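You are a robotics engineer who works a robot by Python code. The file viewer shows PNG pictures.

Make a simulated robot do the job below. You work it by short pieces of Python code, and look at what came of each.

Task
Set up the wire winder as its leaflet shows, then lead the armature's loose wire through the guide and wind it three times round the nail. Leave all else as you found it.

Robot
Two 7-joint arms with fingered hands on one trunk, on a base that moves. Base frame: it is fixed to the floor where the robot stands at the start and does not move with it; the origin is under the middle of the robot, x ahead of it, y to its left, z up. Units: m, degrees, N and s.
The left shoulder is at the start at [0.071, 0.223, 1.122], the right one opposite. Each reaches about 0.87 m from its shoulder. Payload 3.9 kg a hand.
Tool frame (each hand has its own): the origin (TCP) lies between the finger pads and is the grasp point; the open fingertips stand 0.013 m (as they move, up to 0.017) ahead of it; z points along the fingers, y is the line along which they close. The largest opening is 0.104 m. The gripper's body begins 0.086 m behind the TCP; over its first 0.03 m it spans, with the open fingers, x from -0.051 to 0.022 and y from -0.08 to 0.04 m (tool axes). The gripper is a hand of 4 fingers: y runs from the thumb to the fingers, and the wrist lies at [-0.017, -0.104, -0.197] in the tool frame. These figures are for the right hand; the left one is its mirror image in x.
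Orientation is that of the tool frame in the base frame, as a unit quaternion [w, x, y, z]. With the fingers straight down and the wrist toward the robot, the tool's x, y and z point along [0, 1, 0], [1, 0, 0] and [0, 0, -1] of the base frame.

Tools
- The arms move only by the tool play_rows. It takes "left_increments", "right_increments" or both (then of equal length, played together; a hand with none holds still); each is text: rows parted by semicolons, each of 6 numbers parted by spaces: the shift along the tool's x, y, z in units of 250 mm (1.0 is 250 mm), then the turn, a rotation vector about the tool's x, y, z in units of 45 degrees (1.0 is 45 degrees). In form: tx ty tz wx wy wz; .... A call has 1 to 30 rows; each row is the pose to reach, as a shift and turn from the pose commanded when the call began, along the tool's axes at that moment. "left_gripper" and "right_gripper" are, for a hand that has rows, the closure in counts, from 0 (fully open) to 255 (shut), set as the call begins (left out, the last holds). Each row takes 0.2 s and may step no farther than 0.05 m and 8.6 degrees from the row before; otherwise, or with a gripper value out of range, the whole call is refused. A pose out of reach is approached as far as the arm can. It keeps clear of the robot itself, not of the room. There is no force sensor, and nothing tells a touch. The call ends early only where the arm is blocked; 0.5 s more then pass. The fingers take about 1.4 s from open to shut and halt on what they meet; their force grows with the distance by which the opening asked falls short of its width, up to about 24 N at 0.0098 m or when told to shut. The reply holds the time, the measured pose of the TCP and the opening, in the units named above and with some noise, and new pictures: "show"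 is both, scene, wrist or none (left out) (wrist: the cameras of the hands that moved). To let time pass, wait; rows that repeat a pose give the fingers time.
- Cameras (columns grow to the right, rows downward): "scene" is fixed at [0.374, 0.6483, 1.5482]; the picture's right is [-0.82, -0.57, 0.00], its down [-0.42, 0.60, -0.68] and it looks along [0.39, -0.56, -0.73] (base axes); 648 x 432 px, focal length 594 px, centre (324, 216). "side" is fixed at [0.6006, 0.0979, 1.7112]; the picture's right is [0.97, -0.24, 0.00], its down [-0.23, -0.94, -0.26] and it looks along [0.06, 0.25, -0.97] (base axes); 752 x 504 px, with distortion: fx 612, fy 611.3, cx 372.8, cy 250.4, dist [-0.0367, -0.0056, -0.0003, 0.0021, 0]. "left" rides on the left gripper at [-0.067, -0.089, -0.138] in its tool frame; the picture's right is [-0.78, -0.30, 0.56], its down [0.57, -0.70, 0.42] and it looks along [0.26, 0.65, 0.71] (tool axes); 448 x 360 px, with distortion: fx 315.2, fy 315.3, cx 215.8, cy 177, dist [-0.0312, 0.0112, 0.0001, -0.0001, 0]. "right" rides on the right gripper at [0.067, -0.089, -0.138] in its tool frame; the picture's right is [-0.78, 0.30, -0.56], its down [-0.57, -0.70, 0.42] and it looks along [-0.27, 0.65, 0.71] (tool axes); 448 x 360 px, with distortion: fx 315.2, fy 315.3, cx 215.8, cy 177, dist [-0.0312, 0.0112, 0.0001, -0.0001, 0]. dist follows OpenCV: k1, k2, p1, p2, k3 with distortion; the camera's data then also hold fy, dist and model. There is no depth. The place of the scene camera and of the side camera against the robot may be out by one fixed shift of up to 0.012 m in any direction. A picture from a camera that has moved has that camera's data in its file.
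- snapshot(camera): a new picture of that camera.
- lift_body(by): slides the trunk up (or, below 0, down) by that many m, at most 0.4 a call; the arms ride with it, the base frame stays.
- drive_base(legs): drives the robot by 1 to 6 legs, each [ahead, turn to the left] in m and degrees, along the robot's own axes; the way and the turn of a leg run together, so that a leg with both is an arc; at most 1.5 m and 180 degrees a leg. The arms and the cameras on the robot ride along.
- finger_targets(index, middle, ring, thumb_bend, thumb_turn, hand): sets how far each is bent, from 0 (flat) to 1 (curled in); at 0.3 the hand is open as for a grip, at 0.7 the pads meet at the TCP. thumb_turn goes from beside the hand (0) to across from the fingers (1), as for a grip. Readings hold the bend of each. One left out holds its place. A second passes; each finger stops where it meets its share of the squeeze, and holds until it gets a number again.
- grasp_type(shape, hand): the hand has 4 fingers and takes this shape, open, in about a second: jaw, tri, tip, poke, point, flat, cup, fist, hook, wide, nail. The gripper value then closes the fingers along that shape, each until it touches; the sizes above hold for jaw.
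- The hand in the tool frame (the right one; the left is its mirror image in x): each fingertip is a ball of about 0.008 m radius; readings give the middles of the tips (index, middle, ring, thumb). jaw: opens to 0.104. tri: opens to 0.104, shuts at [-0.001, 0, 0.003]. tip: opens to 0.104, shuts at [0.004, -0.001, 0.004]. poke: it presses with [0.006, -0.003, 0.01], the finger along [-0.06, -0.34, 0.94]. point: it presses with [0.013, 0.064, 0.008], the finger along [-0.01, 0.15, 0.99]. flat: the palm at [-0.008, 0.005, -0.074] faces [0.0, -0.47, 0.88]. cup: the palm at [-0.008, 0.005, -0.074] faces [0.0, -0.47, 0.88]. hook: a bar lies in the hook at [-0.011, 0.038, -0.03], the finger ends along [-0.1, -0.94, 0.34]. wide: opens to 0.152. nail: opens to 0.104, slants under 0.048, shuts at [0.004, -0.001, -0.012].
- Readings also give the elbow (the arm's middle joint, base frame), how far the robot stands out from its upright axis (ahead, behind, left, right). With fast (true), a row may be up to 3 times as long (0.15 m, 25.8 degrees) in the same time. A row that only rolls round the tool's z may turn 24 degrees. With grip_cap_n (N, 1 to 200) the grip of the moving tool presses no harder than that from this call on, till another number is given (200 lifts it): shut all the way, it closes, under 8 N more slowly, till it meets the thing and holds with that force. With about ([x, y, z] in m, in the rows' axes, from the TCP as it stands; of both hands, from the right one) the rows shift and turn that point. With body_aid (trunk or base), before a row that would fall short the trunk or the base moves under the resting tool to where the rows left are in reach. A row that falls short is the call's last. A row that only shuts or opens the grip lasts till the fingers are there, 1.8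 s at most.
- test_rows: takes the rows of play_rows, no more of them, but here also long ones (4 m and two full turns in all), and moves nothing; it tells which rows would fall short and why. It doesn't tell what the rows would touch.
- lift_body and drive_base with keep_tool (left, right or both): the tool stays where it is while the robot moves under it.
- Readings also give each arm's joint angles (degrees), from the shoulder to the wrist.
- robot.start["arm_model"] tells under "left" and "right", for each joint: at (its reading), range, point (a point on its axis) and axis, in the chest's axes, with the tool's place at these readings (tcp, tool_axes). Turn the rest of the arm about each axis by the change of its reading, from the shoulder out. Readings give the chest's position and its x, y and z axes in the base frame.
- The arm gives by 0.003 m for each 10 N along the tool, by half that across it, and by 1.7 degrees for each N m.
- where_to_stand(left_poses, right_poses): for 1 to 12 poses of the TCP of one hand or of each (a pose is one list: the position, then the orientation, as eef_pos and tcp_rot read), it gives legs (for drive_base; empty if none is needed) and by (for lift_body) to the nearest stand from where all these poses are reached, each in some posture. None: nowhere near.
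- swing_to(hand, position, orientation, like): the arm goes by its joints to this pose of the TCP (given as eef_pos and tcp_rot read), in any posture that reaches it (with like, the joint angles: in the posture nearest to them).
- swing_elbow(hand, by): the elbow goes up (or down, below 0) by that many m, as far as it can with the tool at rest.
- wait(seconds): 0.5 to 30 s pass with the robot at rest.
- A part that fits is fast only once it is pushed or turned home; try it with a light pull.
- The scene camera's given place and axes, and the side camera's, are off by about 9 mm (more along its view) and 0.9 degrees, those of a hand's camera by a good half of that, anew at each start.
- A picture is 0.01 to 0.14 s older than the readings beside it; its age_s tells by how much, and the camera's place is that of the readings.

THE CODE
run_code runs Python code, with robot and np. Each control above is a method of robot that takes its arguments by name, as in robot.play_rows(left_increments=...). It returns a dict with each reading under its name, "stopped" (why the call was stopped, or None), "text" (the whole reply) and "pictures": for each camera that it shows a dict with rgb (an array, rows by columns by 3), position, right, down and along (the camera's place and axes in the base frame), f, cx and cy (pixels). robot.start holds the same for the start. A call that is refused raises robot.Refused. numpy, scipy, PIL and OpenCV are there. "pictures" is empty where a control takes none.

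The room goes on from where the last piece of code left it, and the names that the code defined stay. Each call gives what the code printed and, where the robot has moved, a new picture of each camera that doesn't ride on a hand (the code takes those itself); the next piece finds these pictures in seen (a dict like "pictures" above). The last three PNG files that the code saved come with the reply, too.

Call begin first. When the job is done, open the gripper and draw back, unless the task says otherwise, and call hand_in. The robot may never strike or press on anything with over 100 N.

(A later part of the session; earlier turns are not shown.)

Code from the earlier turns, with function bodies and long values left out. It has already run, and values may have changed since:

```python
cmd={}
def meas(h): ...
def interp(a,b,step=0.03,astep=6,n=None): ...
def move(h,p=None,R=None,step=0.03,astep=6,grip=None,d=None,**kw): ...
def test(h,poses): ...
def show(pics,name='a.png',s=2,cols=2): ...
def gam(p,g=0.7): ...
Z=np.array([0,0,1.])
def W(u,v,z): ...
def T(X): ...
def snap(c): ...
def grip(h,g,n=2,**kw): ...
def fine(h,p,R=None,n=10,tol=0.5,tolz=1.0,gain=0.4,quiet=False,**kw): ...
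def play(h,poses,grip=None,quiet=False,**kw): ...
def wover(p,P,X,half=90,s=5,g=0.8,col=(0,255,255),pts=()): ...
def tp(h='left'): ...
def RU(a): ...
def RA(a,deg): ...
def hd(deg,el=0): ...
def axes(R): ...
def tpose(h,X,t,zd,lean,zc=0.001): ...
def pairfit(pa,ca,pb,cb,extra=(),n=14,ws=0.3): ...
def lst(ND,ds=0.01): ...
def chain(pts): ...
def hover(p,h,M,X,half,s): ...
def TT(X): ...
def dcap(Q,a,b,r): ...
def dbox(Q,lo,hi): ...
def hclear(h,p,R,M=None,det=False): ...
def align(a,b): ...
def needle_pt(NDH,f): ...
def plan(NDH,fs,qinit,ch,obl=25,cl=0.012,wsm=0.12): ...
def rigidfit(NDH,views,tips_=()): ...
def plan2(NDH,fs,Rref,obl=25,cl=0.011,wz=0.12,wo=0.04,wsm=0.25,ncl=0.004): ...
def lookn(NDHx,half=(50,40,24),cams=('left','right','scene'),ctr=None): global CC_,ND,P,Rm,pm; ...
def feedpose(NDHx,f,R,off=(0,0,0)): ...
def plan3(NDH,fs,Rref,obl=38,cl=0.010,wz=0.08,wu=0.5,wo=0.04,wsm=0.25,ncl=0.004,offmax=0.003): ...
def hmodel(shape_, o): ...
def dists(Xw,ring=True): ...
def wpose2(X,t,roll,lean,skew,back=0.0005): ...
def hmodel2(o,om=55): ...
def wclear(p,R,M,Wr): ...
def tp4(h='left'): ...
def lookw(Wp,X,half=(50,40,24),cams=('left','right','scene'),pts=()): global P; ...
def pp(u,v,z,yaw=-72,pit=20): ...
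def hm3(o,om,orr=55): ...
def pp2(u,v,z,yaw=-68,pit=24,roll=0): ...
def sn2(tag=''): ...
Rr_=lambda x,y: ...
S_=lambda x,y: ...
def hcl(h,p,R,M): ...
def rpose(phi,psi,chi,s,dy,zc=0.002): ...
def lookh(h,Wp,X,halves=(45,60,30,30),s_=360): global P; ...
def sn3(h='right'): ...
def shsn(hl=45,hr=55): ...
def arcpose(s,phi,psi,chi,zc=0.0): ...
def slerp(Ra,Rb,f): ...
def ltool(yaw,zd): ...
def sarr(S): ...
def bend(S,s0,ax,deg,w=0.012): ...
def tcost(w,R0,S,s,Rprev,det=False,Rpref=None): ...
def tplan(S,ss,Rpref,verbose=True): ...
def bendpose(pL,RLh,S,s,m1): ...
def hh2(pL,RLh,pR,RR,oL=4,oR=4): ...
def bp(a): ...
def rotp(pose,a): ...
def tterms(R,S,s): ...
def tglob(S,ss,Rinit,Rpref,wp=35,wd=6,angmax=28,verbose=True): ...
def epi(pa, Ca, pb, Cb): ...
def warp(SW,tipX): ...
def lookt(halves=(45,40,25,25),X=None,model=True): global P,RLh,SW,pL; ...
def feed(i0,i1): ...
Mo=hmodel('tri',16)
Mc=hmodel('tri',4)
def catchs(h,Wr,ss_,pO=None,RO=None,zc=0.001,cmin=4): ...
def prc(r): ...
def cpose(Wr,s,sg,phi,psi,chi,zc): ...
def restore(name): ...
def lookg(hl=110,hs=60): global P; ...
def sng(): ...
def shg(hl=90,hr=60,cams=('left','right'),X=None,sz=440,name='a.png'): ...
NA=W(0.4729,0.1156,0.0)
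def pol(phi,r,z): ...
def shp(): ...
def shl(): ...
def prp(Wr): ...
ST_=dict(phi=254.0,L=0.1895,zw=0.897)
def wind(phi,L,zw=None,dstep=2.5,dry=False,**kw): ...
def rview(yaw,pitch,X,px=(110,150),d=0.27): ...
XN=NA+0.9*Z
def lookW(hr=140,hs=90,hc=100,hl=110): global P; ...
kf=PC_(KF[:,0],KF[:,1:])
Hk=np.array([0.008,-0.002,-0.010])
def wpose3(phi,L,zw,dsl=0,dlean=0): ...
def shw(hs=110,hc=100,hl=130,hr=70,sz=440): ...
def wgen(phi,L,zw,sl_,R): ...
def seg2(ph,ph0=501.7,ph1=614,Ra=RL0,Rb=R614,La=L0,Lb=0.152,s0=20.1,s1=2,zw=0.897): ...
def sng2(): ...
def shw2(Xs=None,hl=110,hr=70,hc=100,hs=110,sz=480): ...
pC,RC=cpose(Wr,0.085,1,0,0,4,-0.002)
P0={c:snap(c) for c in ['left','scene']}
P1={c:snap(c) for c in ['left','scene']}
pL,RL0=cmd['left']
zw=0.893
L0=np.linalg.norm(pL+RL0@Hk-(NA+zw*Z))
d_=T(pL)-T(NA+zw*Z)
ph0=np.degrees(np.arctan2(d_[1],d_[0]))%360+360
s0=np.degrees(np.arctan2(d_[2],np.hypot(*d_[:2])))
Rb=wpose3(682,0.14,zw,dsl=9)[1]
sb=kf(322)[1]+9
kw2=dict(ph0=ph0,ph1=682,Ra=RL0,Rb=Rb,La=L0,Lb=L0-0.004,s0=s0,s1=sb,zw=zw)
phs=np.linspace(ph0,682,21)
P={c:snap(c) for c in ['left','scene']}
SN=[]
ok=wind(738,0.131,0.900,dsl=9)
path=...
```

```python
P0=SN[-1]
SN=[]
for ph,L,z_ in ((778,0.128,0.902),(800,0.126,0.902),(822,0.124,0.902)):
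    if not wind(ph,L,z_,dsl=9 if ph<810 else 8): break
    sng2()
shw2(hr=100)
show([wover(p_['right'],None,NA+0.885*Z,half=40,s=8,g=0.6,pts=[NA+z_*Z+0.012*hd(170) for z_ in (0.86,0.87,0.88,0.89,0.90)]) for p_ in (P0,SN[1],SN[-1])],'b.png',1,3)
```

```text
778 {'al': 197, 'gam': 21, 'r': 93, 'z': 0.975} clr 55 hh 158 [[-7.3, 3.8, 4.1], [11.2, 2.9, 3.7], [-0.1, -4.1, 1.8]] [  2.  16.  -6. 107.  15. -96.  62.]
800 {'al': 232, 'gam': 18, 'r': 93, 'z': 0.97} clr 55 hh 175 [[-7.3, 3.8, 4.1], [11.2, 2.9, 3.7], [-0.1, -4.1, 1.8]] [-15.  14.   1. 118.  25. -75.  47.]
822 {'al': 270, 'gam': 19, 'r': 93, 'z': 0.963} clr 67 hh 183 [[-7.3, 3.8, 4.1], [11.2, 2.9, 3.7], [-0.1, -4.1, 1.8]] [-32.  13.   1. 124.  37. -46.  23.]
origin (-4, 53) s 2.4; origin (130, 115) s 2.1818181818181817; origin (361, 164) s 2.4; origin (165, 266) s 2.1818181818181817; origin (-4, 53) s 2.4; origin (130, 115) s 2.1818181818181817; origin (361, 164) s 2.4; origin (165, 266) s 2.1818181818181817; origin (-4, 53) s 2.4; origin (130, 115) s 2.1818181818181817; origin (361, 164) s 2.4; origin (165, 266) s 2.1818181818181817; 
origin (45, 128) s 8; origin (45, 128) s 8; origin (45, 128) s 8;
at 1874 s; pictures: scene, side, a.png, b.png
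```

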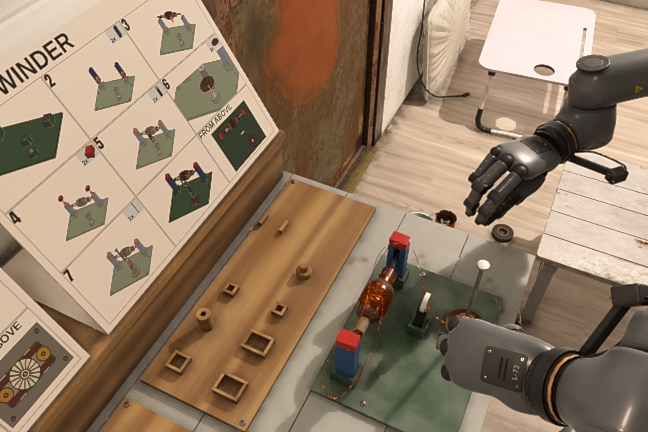

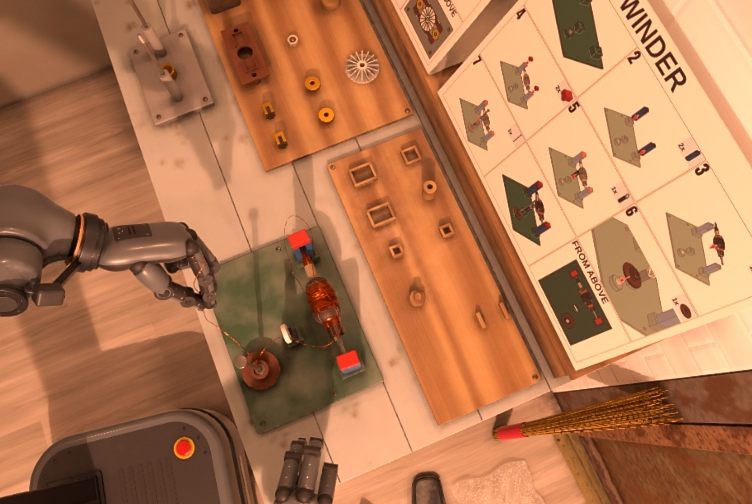

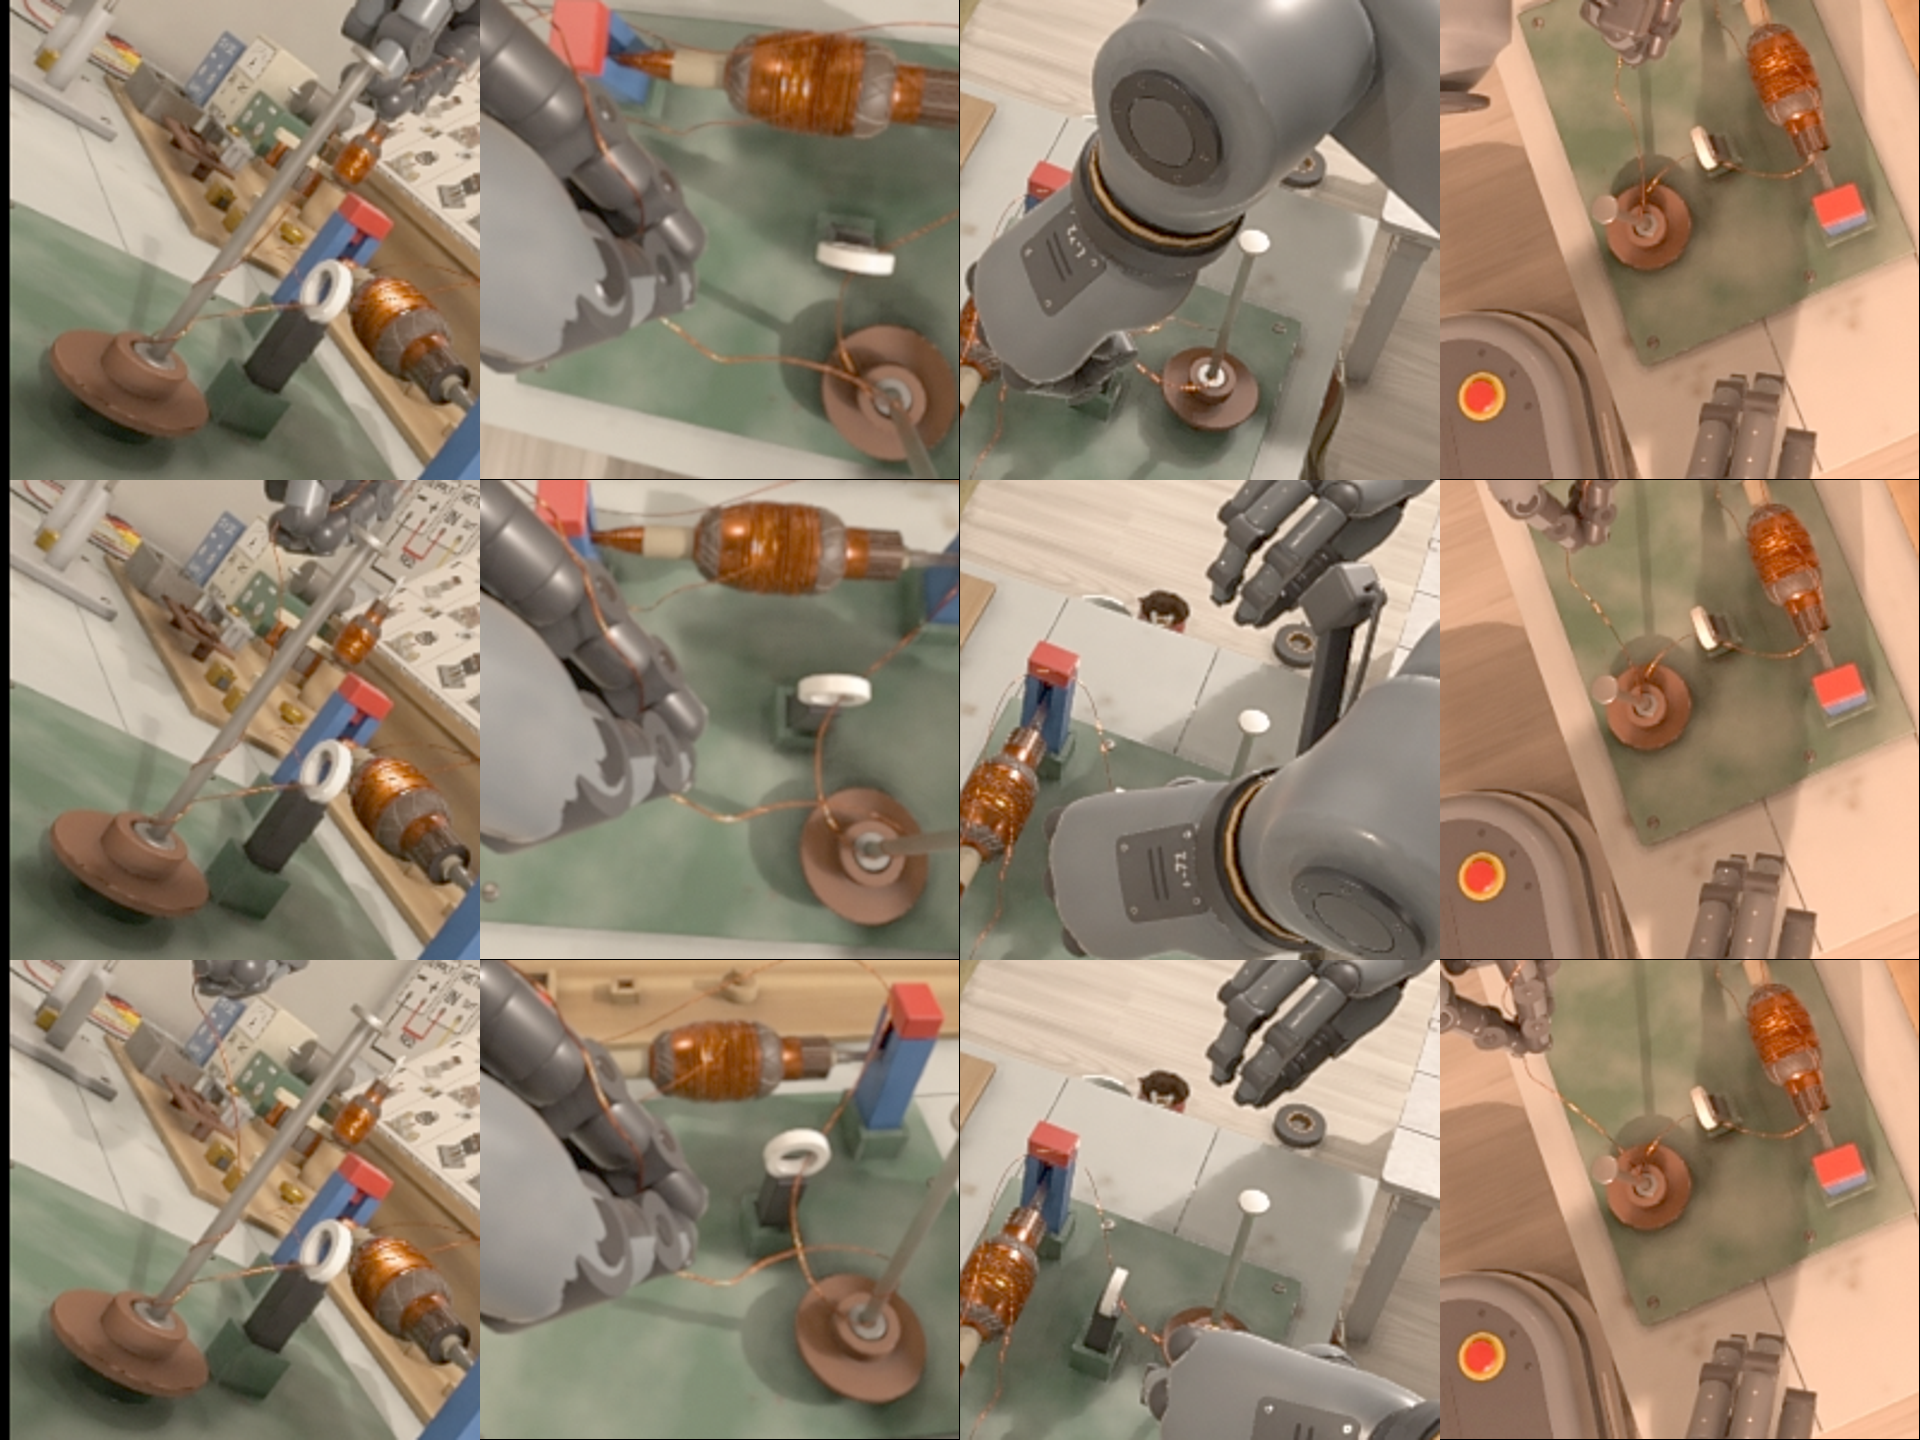

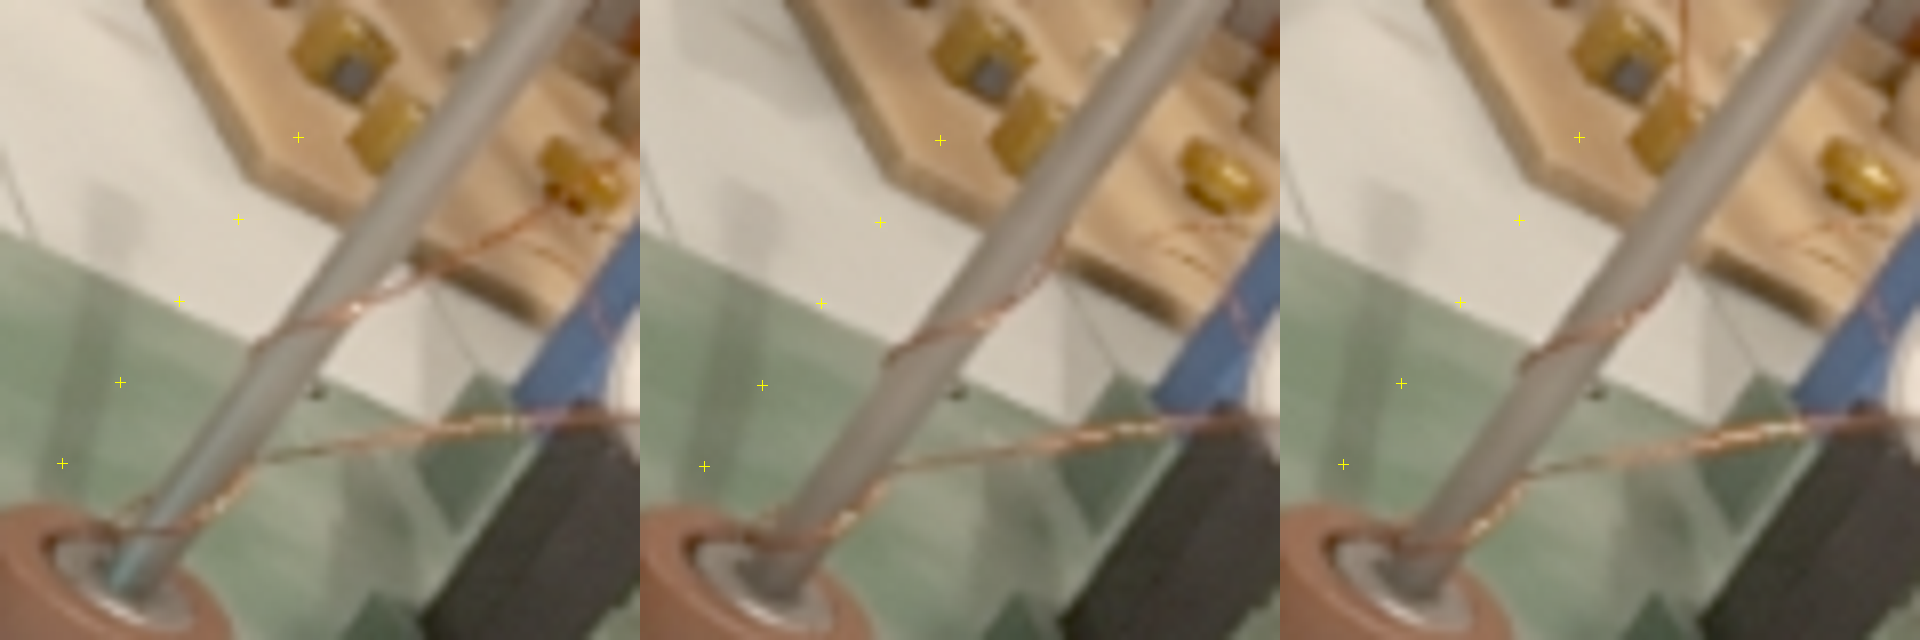

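```python
SN=[]
for ph,L,z_,ds in ((842,0.123,0.902,7),(862,0.122,0.902,6),(880,0.121,0.902,6)):
    if not wind(ph,L,z_,dsl=ds): break
    sng2()
shw2(hr=100,Xs=W(0.44,0.12,0.93))
```

```text
842 {'al': 307, 'gam': 23, 'r': 96, 'z': 0.957} clr 68 hh 184 [[-7.3, 3.8, 4.1], [11.4, 2.1, 2.6], [-0.1, -4.1, 1.8]] [-42.  24.  -6. 125.  52. -19.  -5.]
862 {'al': 346, 'gam': 31, 'r': 100, 'z': 0.95} clr 67 hh 173 [[-7.3, 3.8, 4.1], [11.4, 2.1, 2.6], [-0.1, -4.1, 1.8]] [-45.  36. -16. 126.  49.  -1. -23.]
880 {'al': 21, 'gam': 39, 'r': 105, 'z': 0.944} clr 66 hh 154 [[-7.3, 3.8, 4.1], [11.4, 2.1, 2.6], [-0.1, -4.1, 1.8]] [-46.  32. -20. 129.  34. -10. -34.]
origin (-4, 53) s 2.4; origin (130, 115) s 2.1818181818181817; origin (401, 198) s 2.4; origin (112, 262) s 2.1818181818181817; origin (-4, 53) s 2.4; origin (130, 115) s 2.1818181818181817; origin (401, 198) s 2.4; origin (112, 262) s 2.1818181818181817; origin (-5, 53) s 2.4; origin (130, 115) s 2.1818181818181817; origin (401, 198) s 2.4; origin (112, 262) s 2.1818181818181817;
at 1881 s; pictures: scene, side, a.png
```

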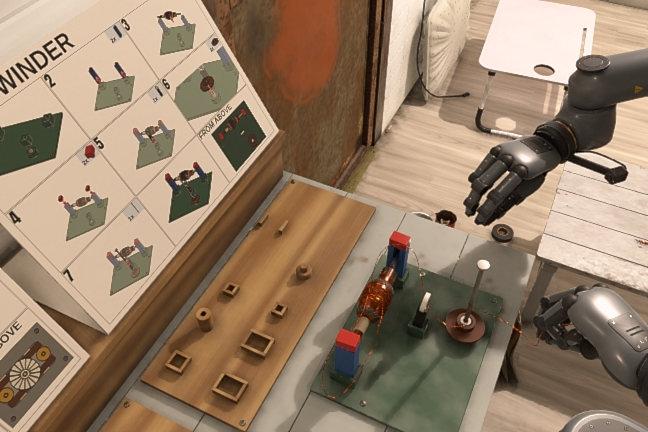

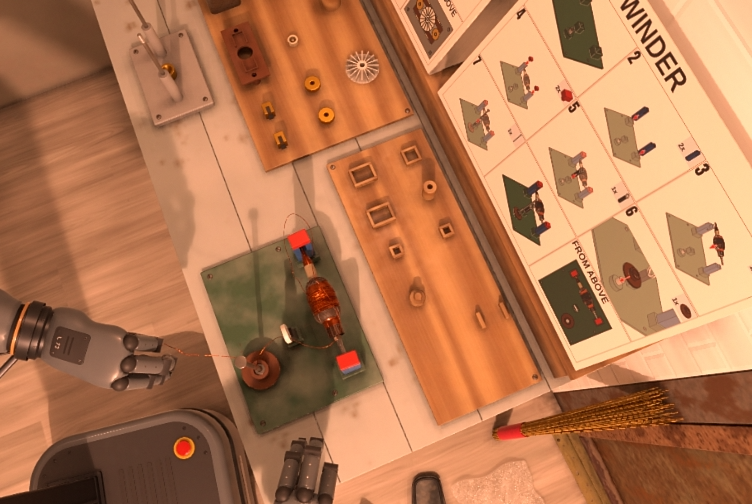

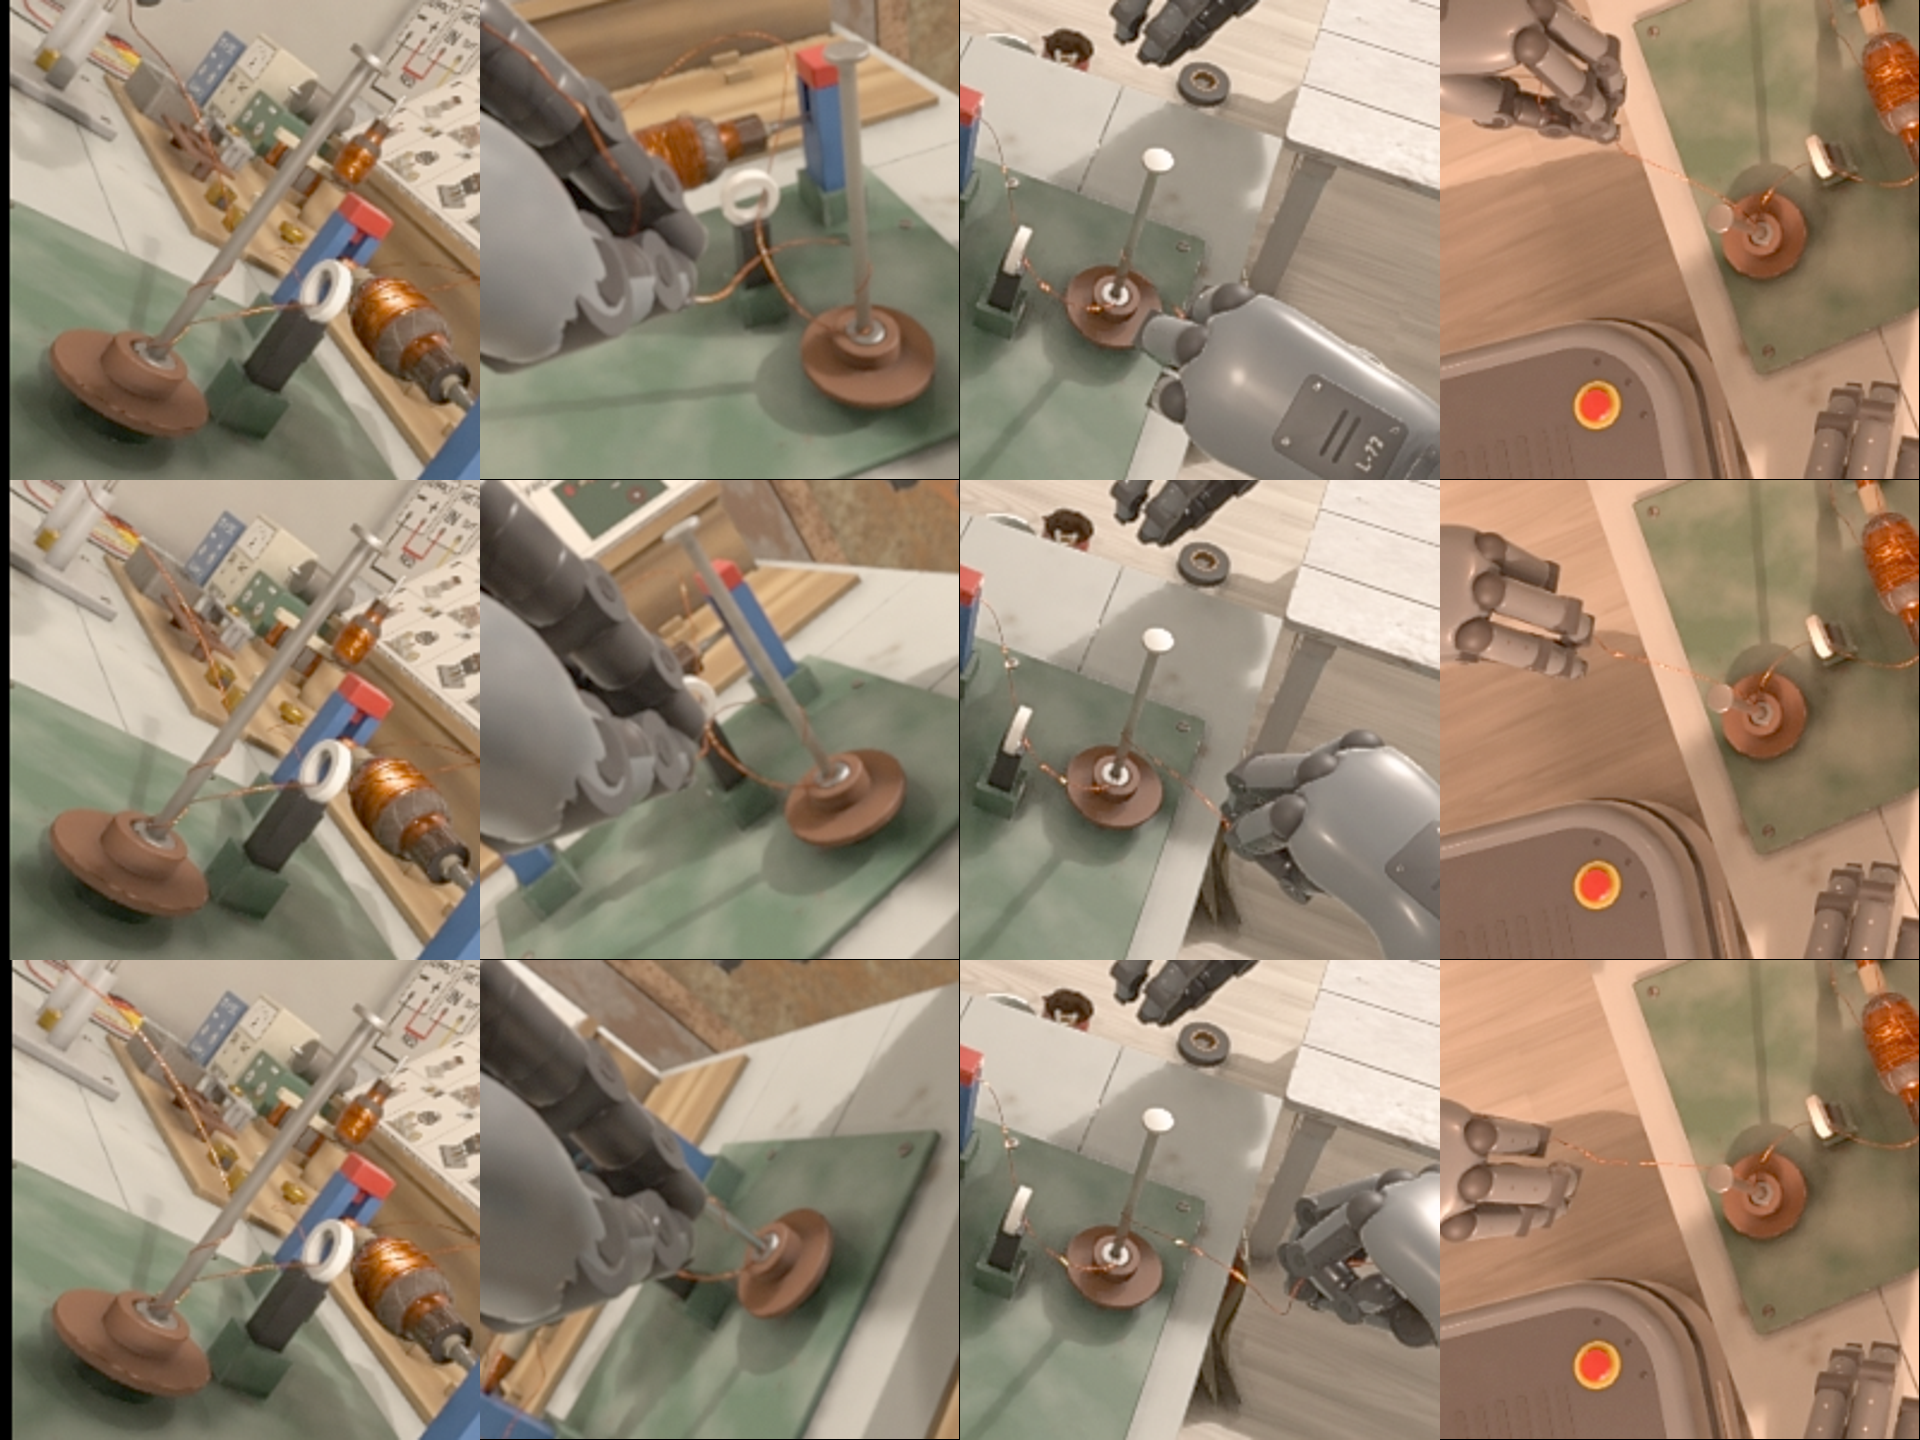

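```python
P={c:snap(c) for c in ['left','right','scene','side']}
pL,RLh=meas('left'); X=pL-0.02*RLh[:,2]
show([gam(P['right'],0.6)['rgb'].repeat(2,0).repeat(2,1),gam(P['left'],0.6)['rgb'].repeat(2,0).repeat(2,1),wover(P['scene'],None,X,half=65,s=7,g=0.55),wover(P['side'],None,X,half=65,s=7,g=0.6)],'a.png',1,2)
```

```text
origin (499, 264) s 7; origin (84, 302) s 7;
at 1883 s; pictures: a.png
```

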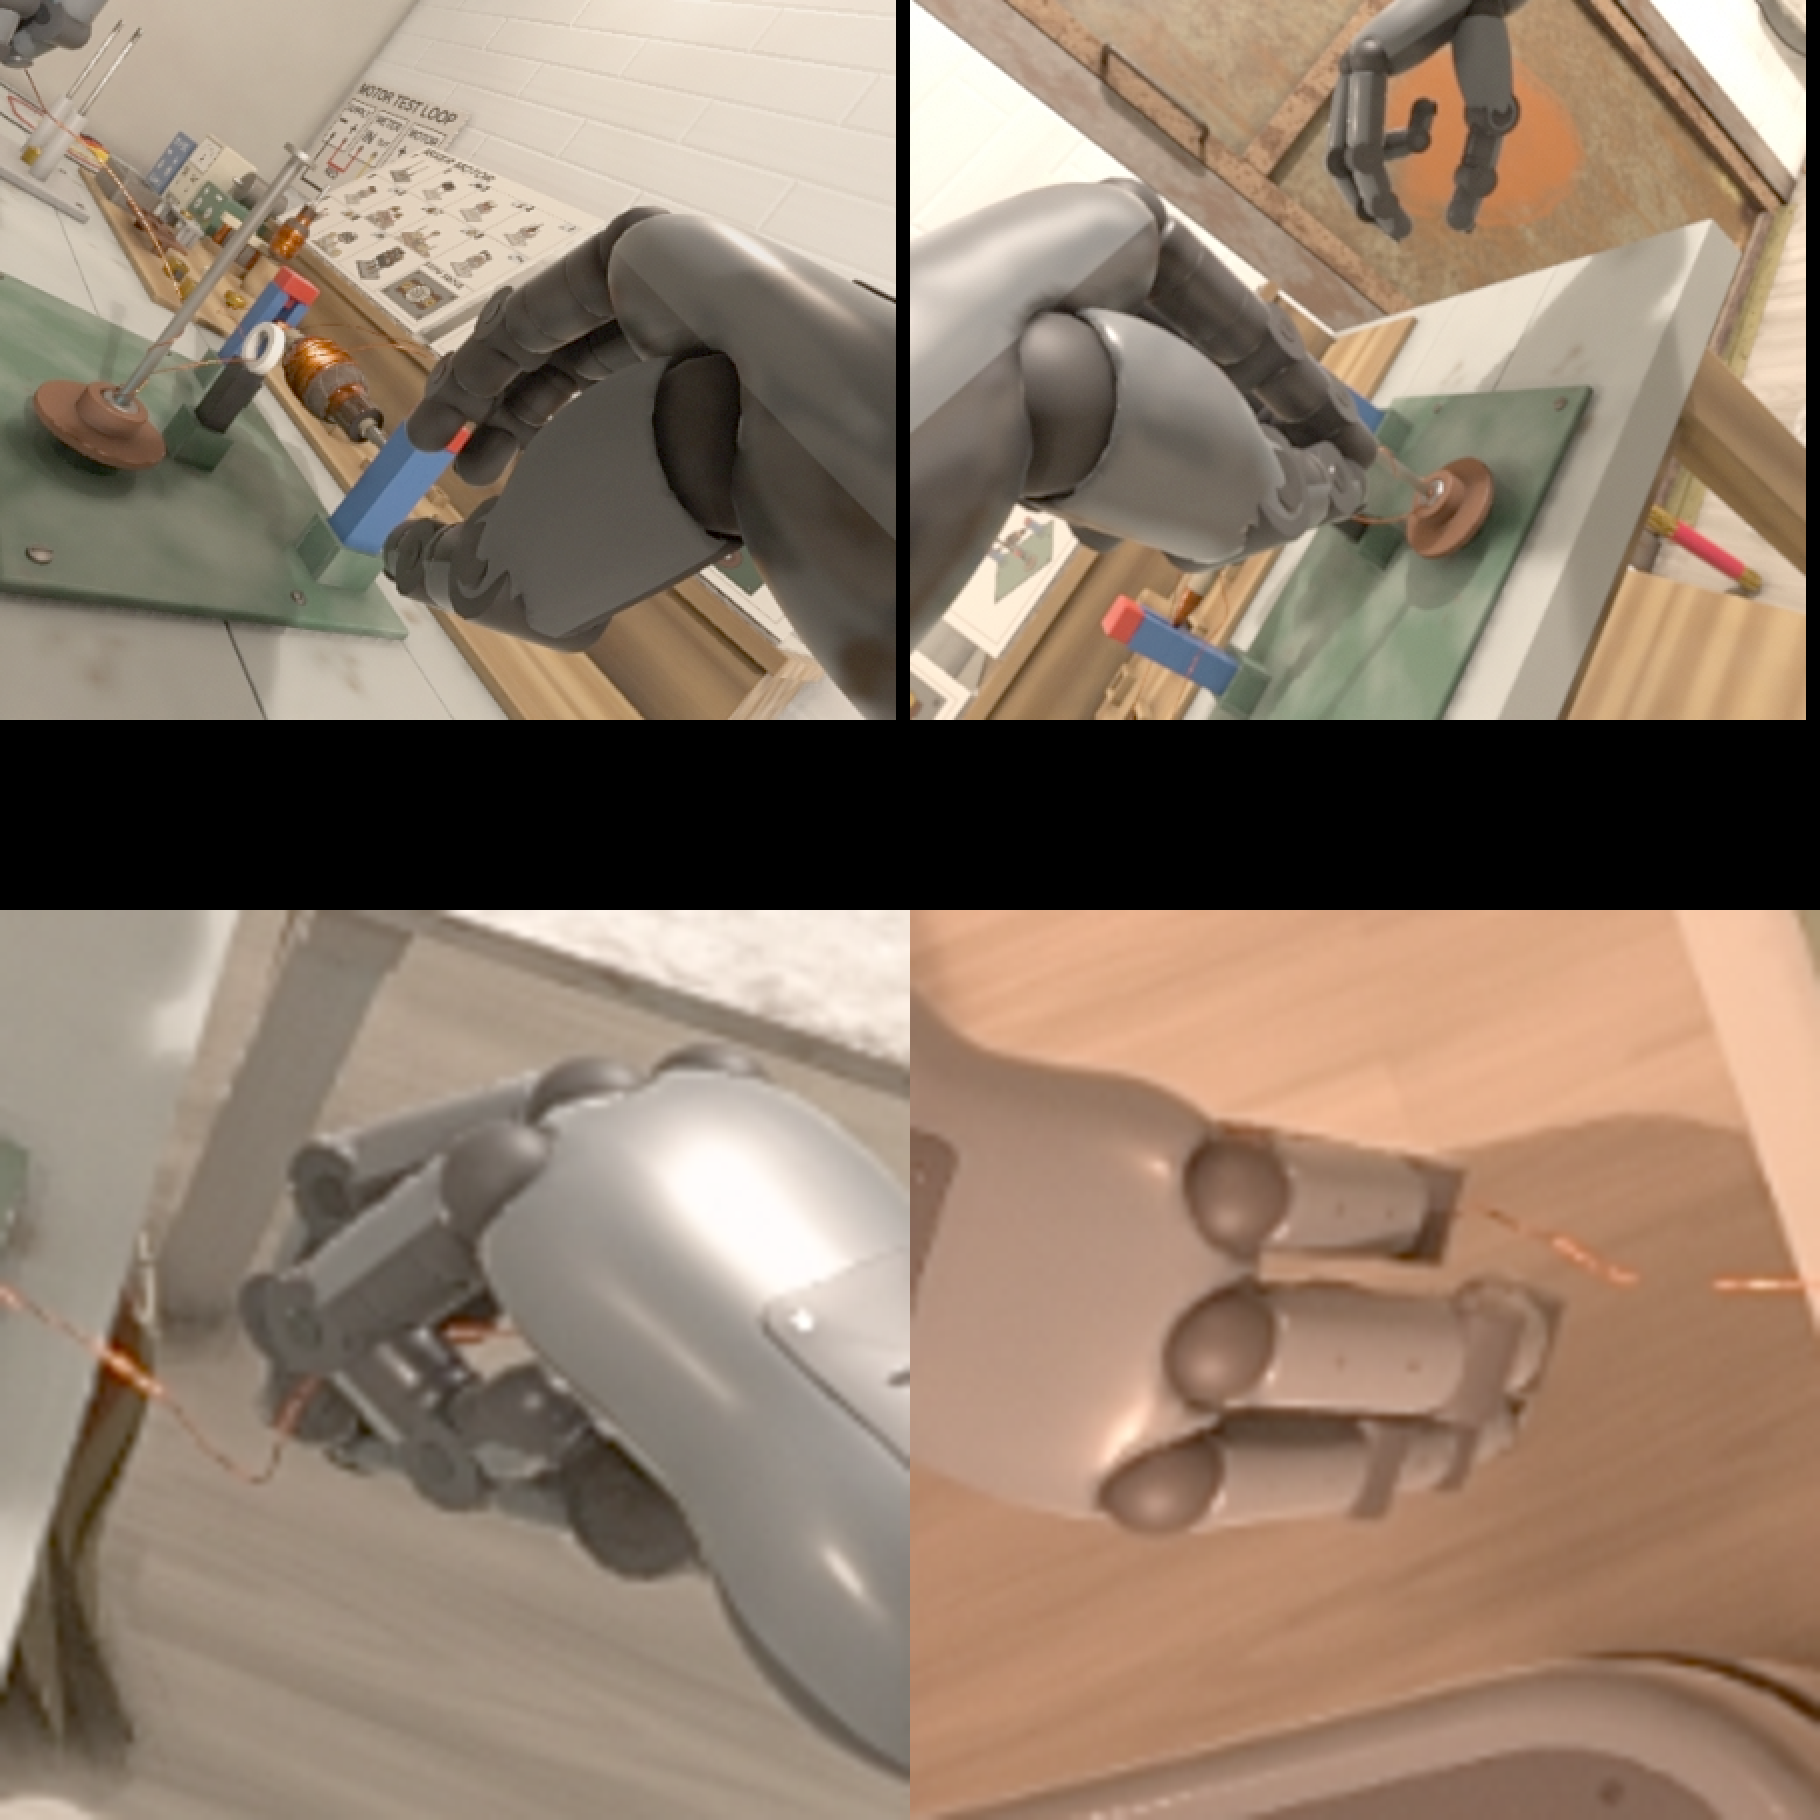

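```python
SN=[]
print(grip('left',190,3)[0]); print(grip('left',150,3)[0],tp()); sng2()
pL,RLh=cmd['left']; print('x',T(RLh[:,0]).round(2),'y',T(RLh[:,1]).round(2),'z',T(RLh[:,2]).round(2))
path=interp(cmd['left'],(pL-0.03*RLh[:,2]-0.012*RLh[:,0]+0.008*Z,RLh),0.006,4); t_=test('left',path)
if 'every' in t_['text'].split('\n')[0]: play('left',path)
sng2()
show([wover(s[c],None,X,half=hh_,s=300/hh_,g=0.6) for s in SN for c,hh_,X in (('left',130,(240,200)),('scene',75,W(0.37,0.16,0.96)),('side',75,W(0.37,0.16,0.96)))],'a.png',1,3)
```

```text
0.0251
0.0397 [[-8.3, 29.3, 4.2], [11.2, 29.3, 4.5], [0.0, -30.0, 3.1]]
x [0.61 0.77 0.17] y [ 0.65 -0.61  0.46] z [ 0.46 -0.17 -0.87]
every row is in reach
left fingertips at the last pose, as now bent (base frame): [[0.347, 0.175, 0.983], [0.357, 0.192, 0.987], [0.312, 0.232, 1.024], [0.308, 0.213, 0.959]]
left uvz [0.3524 0.1476 0.9755] err mm [-0.5  0.2 -0.5] deg [ 0.1 -0.  -0. ] w 0.0397
origin (110, 70) s 2.3076923076923075; origin (484, 257) s 4.0; origin (76, 286) s 4.0; origin (110, 70) s 2.3076923076923075; origin (484, 257) s 4.0; origin (76, 286) s 4.0;
at 1890 s; pictures: scene, side, a.png
```

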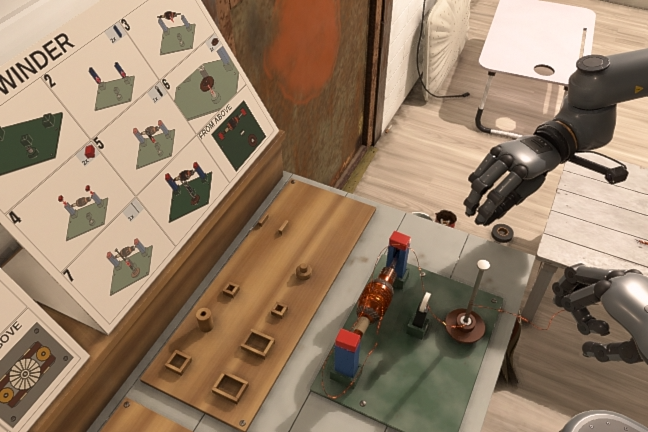

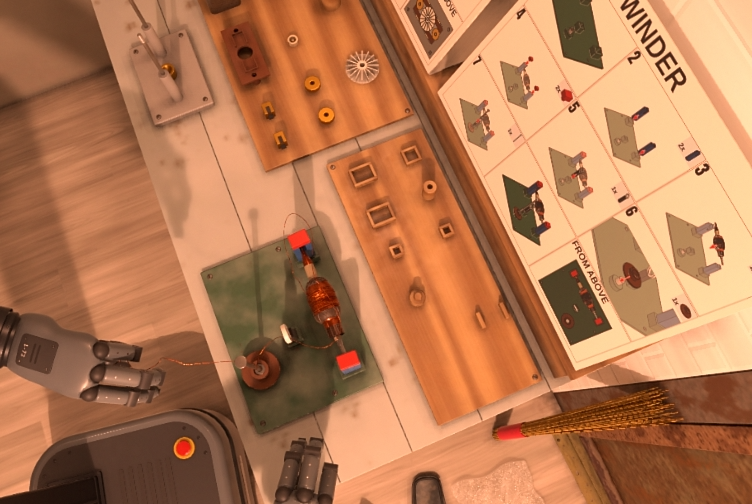

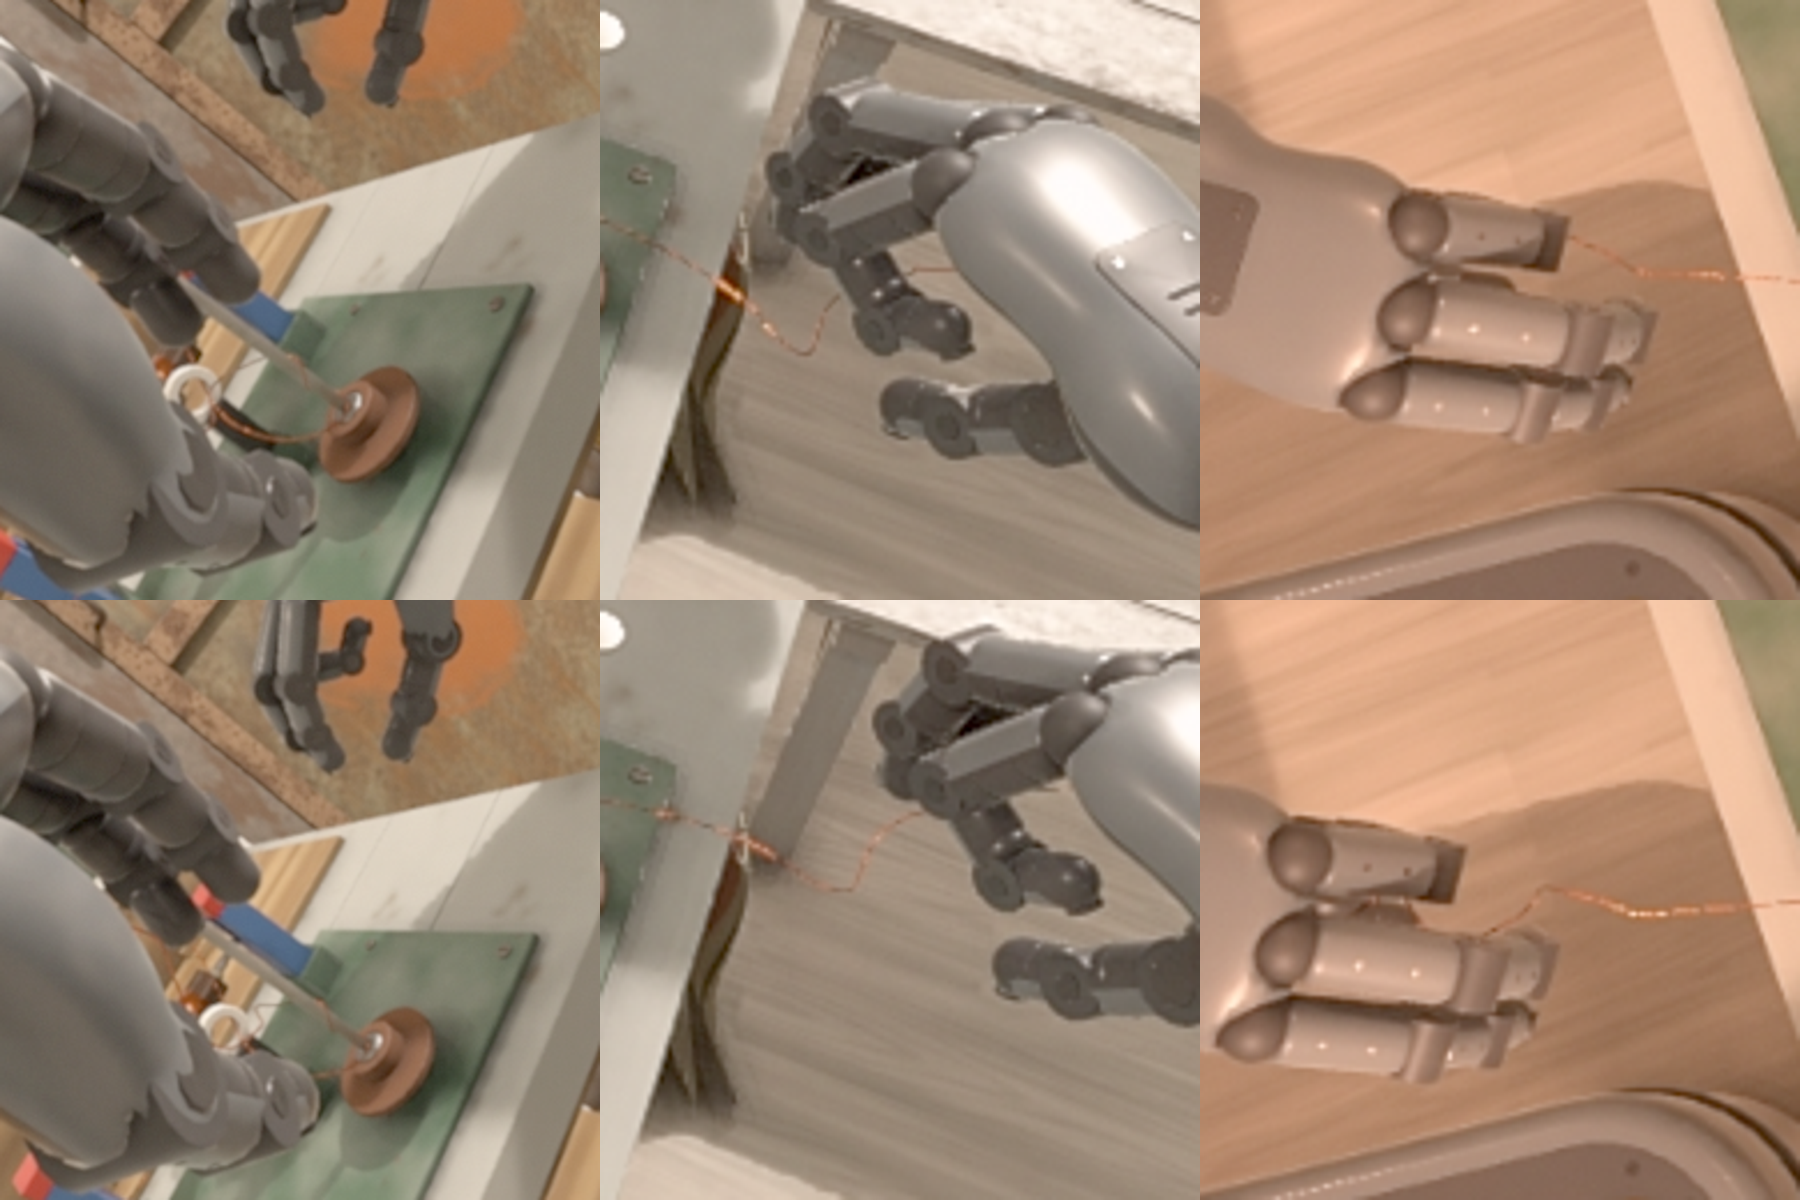

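```python
SN=[]
pL,RLh=cmd['left']
path=interp(cmd['left'],(pL+0.028*RLh[:,0]-0.01*RLh[:,2]-0.008*Z,RLh),0.006,4); t_=test('left',path)
if 'every' in t_['text'].split('\n')[0]: play('left',path)
sng2()
pL,RLh=cmd['left']
path=interp(cmd['left'],(pL-0.035*RLh[:,2],RLh),0.006,4); t_=test('left',path)
if 'every' in t_['text'].split('\n')[0]: play('left',path)
sng2()
show([wover(s[c],None,X,half=hh_,s=300/hh_,g=0.6) for s in SN for c,hh_,X in (('left',130,(240,200)),('scene',75,W(0.37,0.18,0.98)),('side',75,W(0.37,0.18,0.98)))],'a.png',1,3)
```

```text
every row is in reach
left fingertips at the last pose, as now bent (base frame): [[0.356, 0.199, 0.989], [0.366, 0.217, 0.993], [0.321, 0.257, 1.03], [0.317, 0.238, 0.964]]
left uvz [0.3678 0.172  0.9814] err mm [ 2.4  1.3 -0.2] deg [ 0.  -0.1 -0.2] w 0.0397
every row is in reach
left fingertips at the last pose, as now bent (base frame): [[0.339, 0.203, 1.02], [0.349, 0.22, 1.023], [0.304, 0.26, 1.06], [0.3, 0.241, 0.995]]
left uvz [0.3497 0.1768 1.0112] err mm [ 0.4  0.3 -0.9] deg [ 0.2  0.1 -0.1] w 0.0398
origin (110, 70) s 2.3076923076923075; origin (486, 261) s 4.0; origin (65, 269) s 4.0; origin (110, 70) s 2.3076923076923075; origin (486, 261) s 4.0; origin (65, 269) s 4.0;
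at 1893 s; pictures: scene, side, a.png
```

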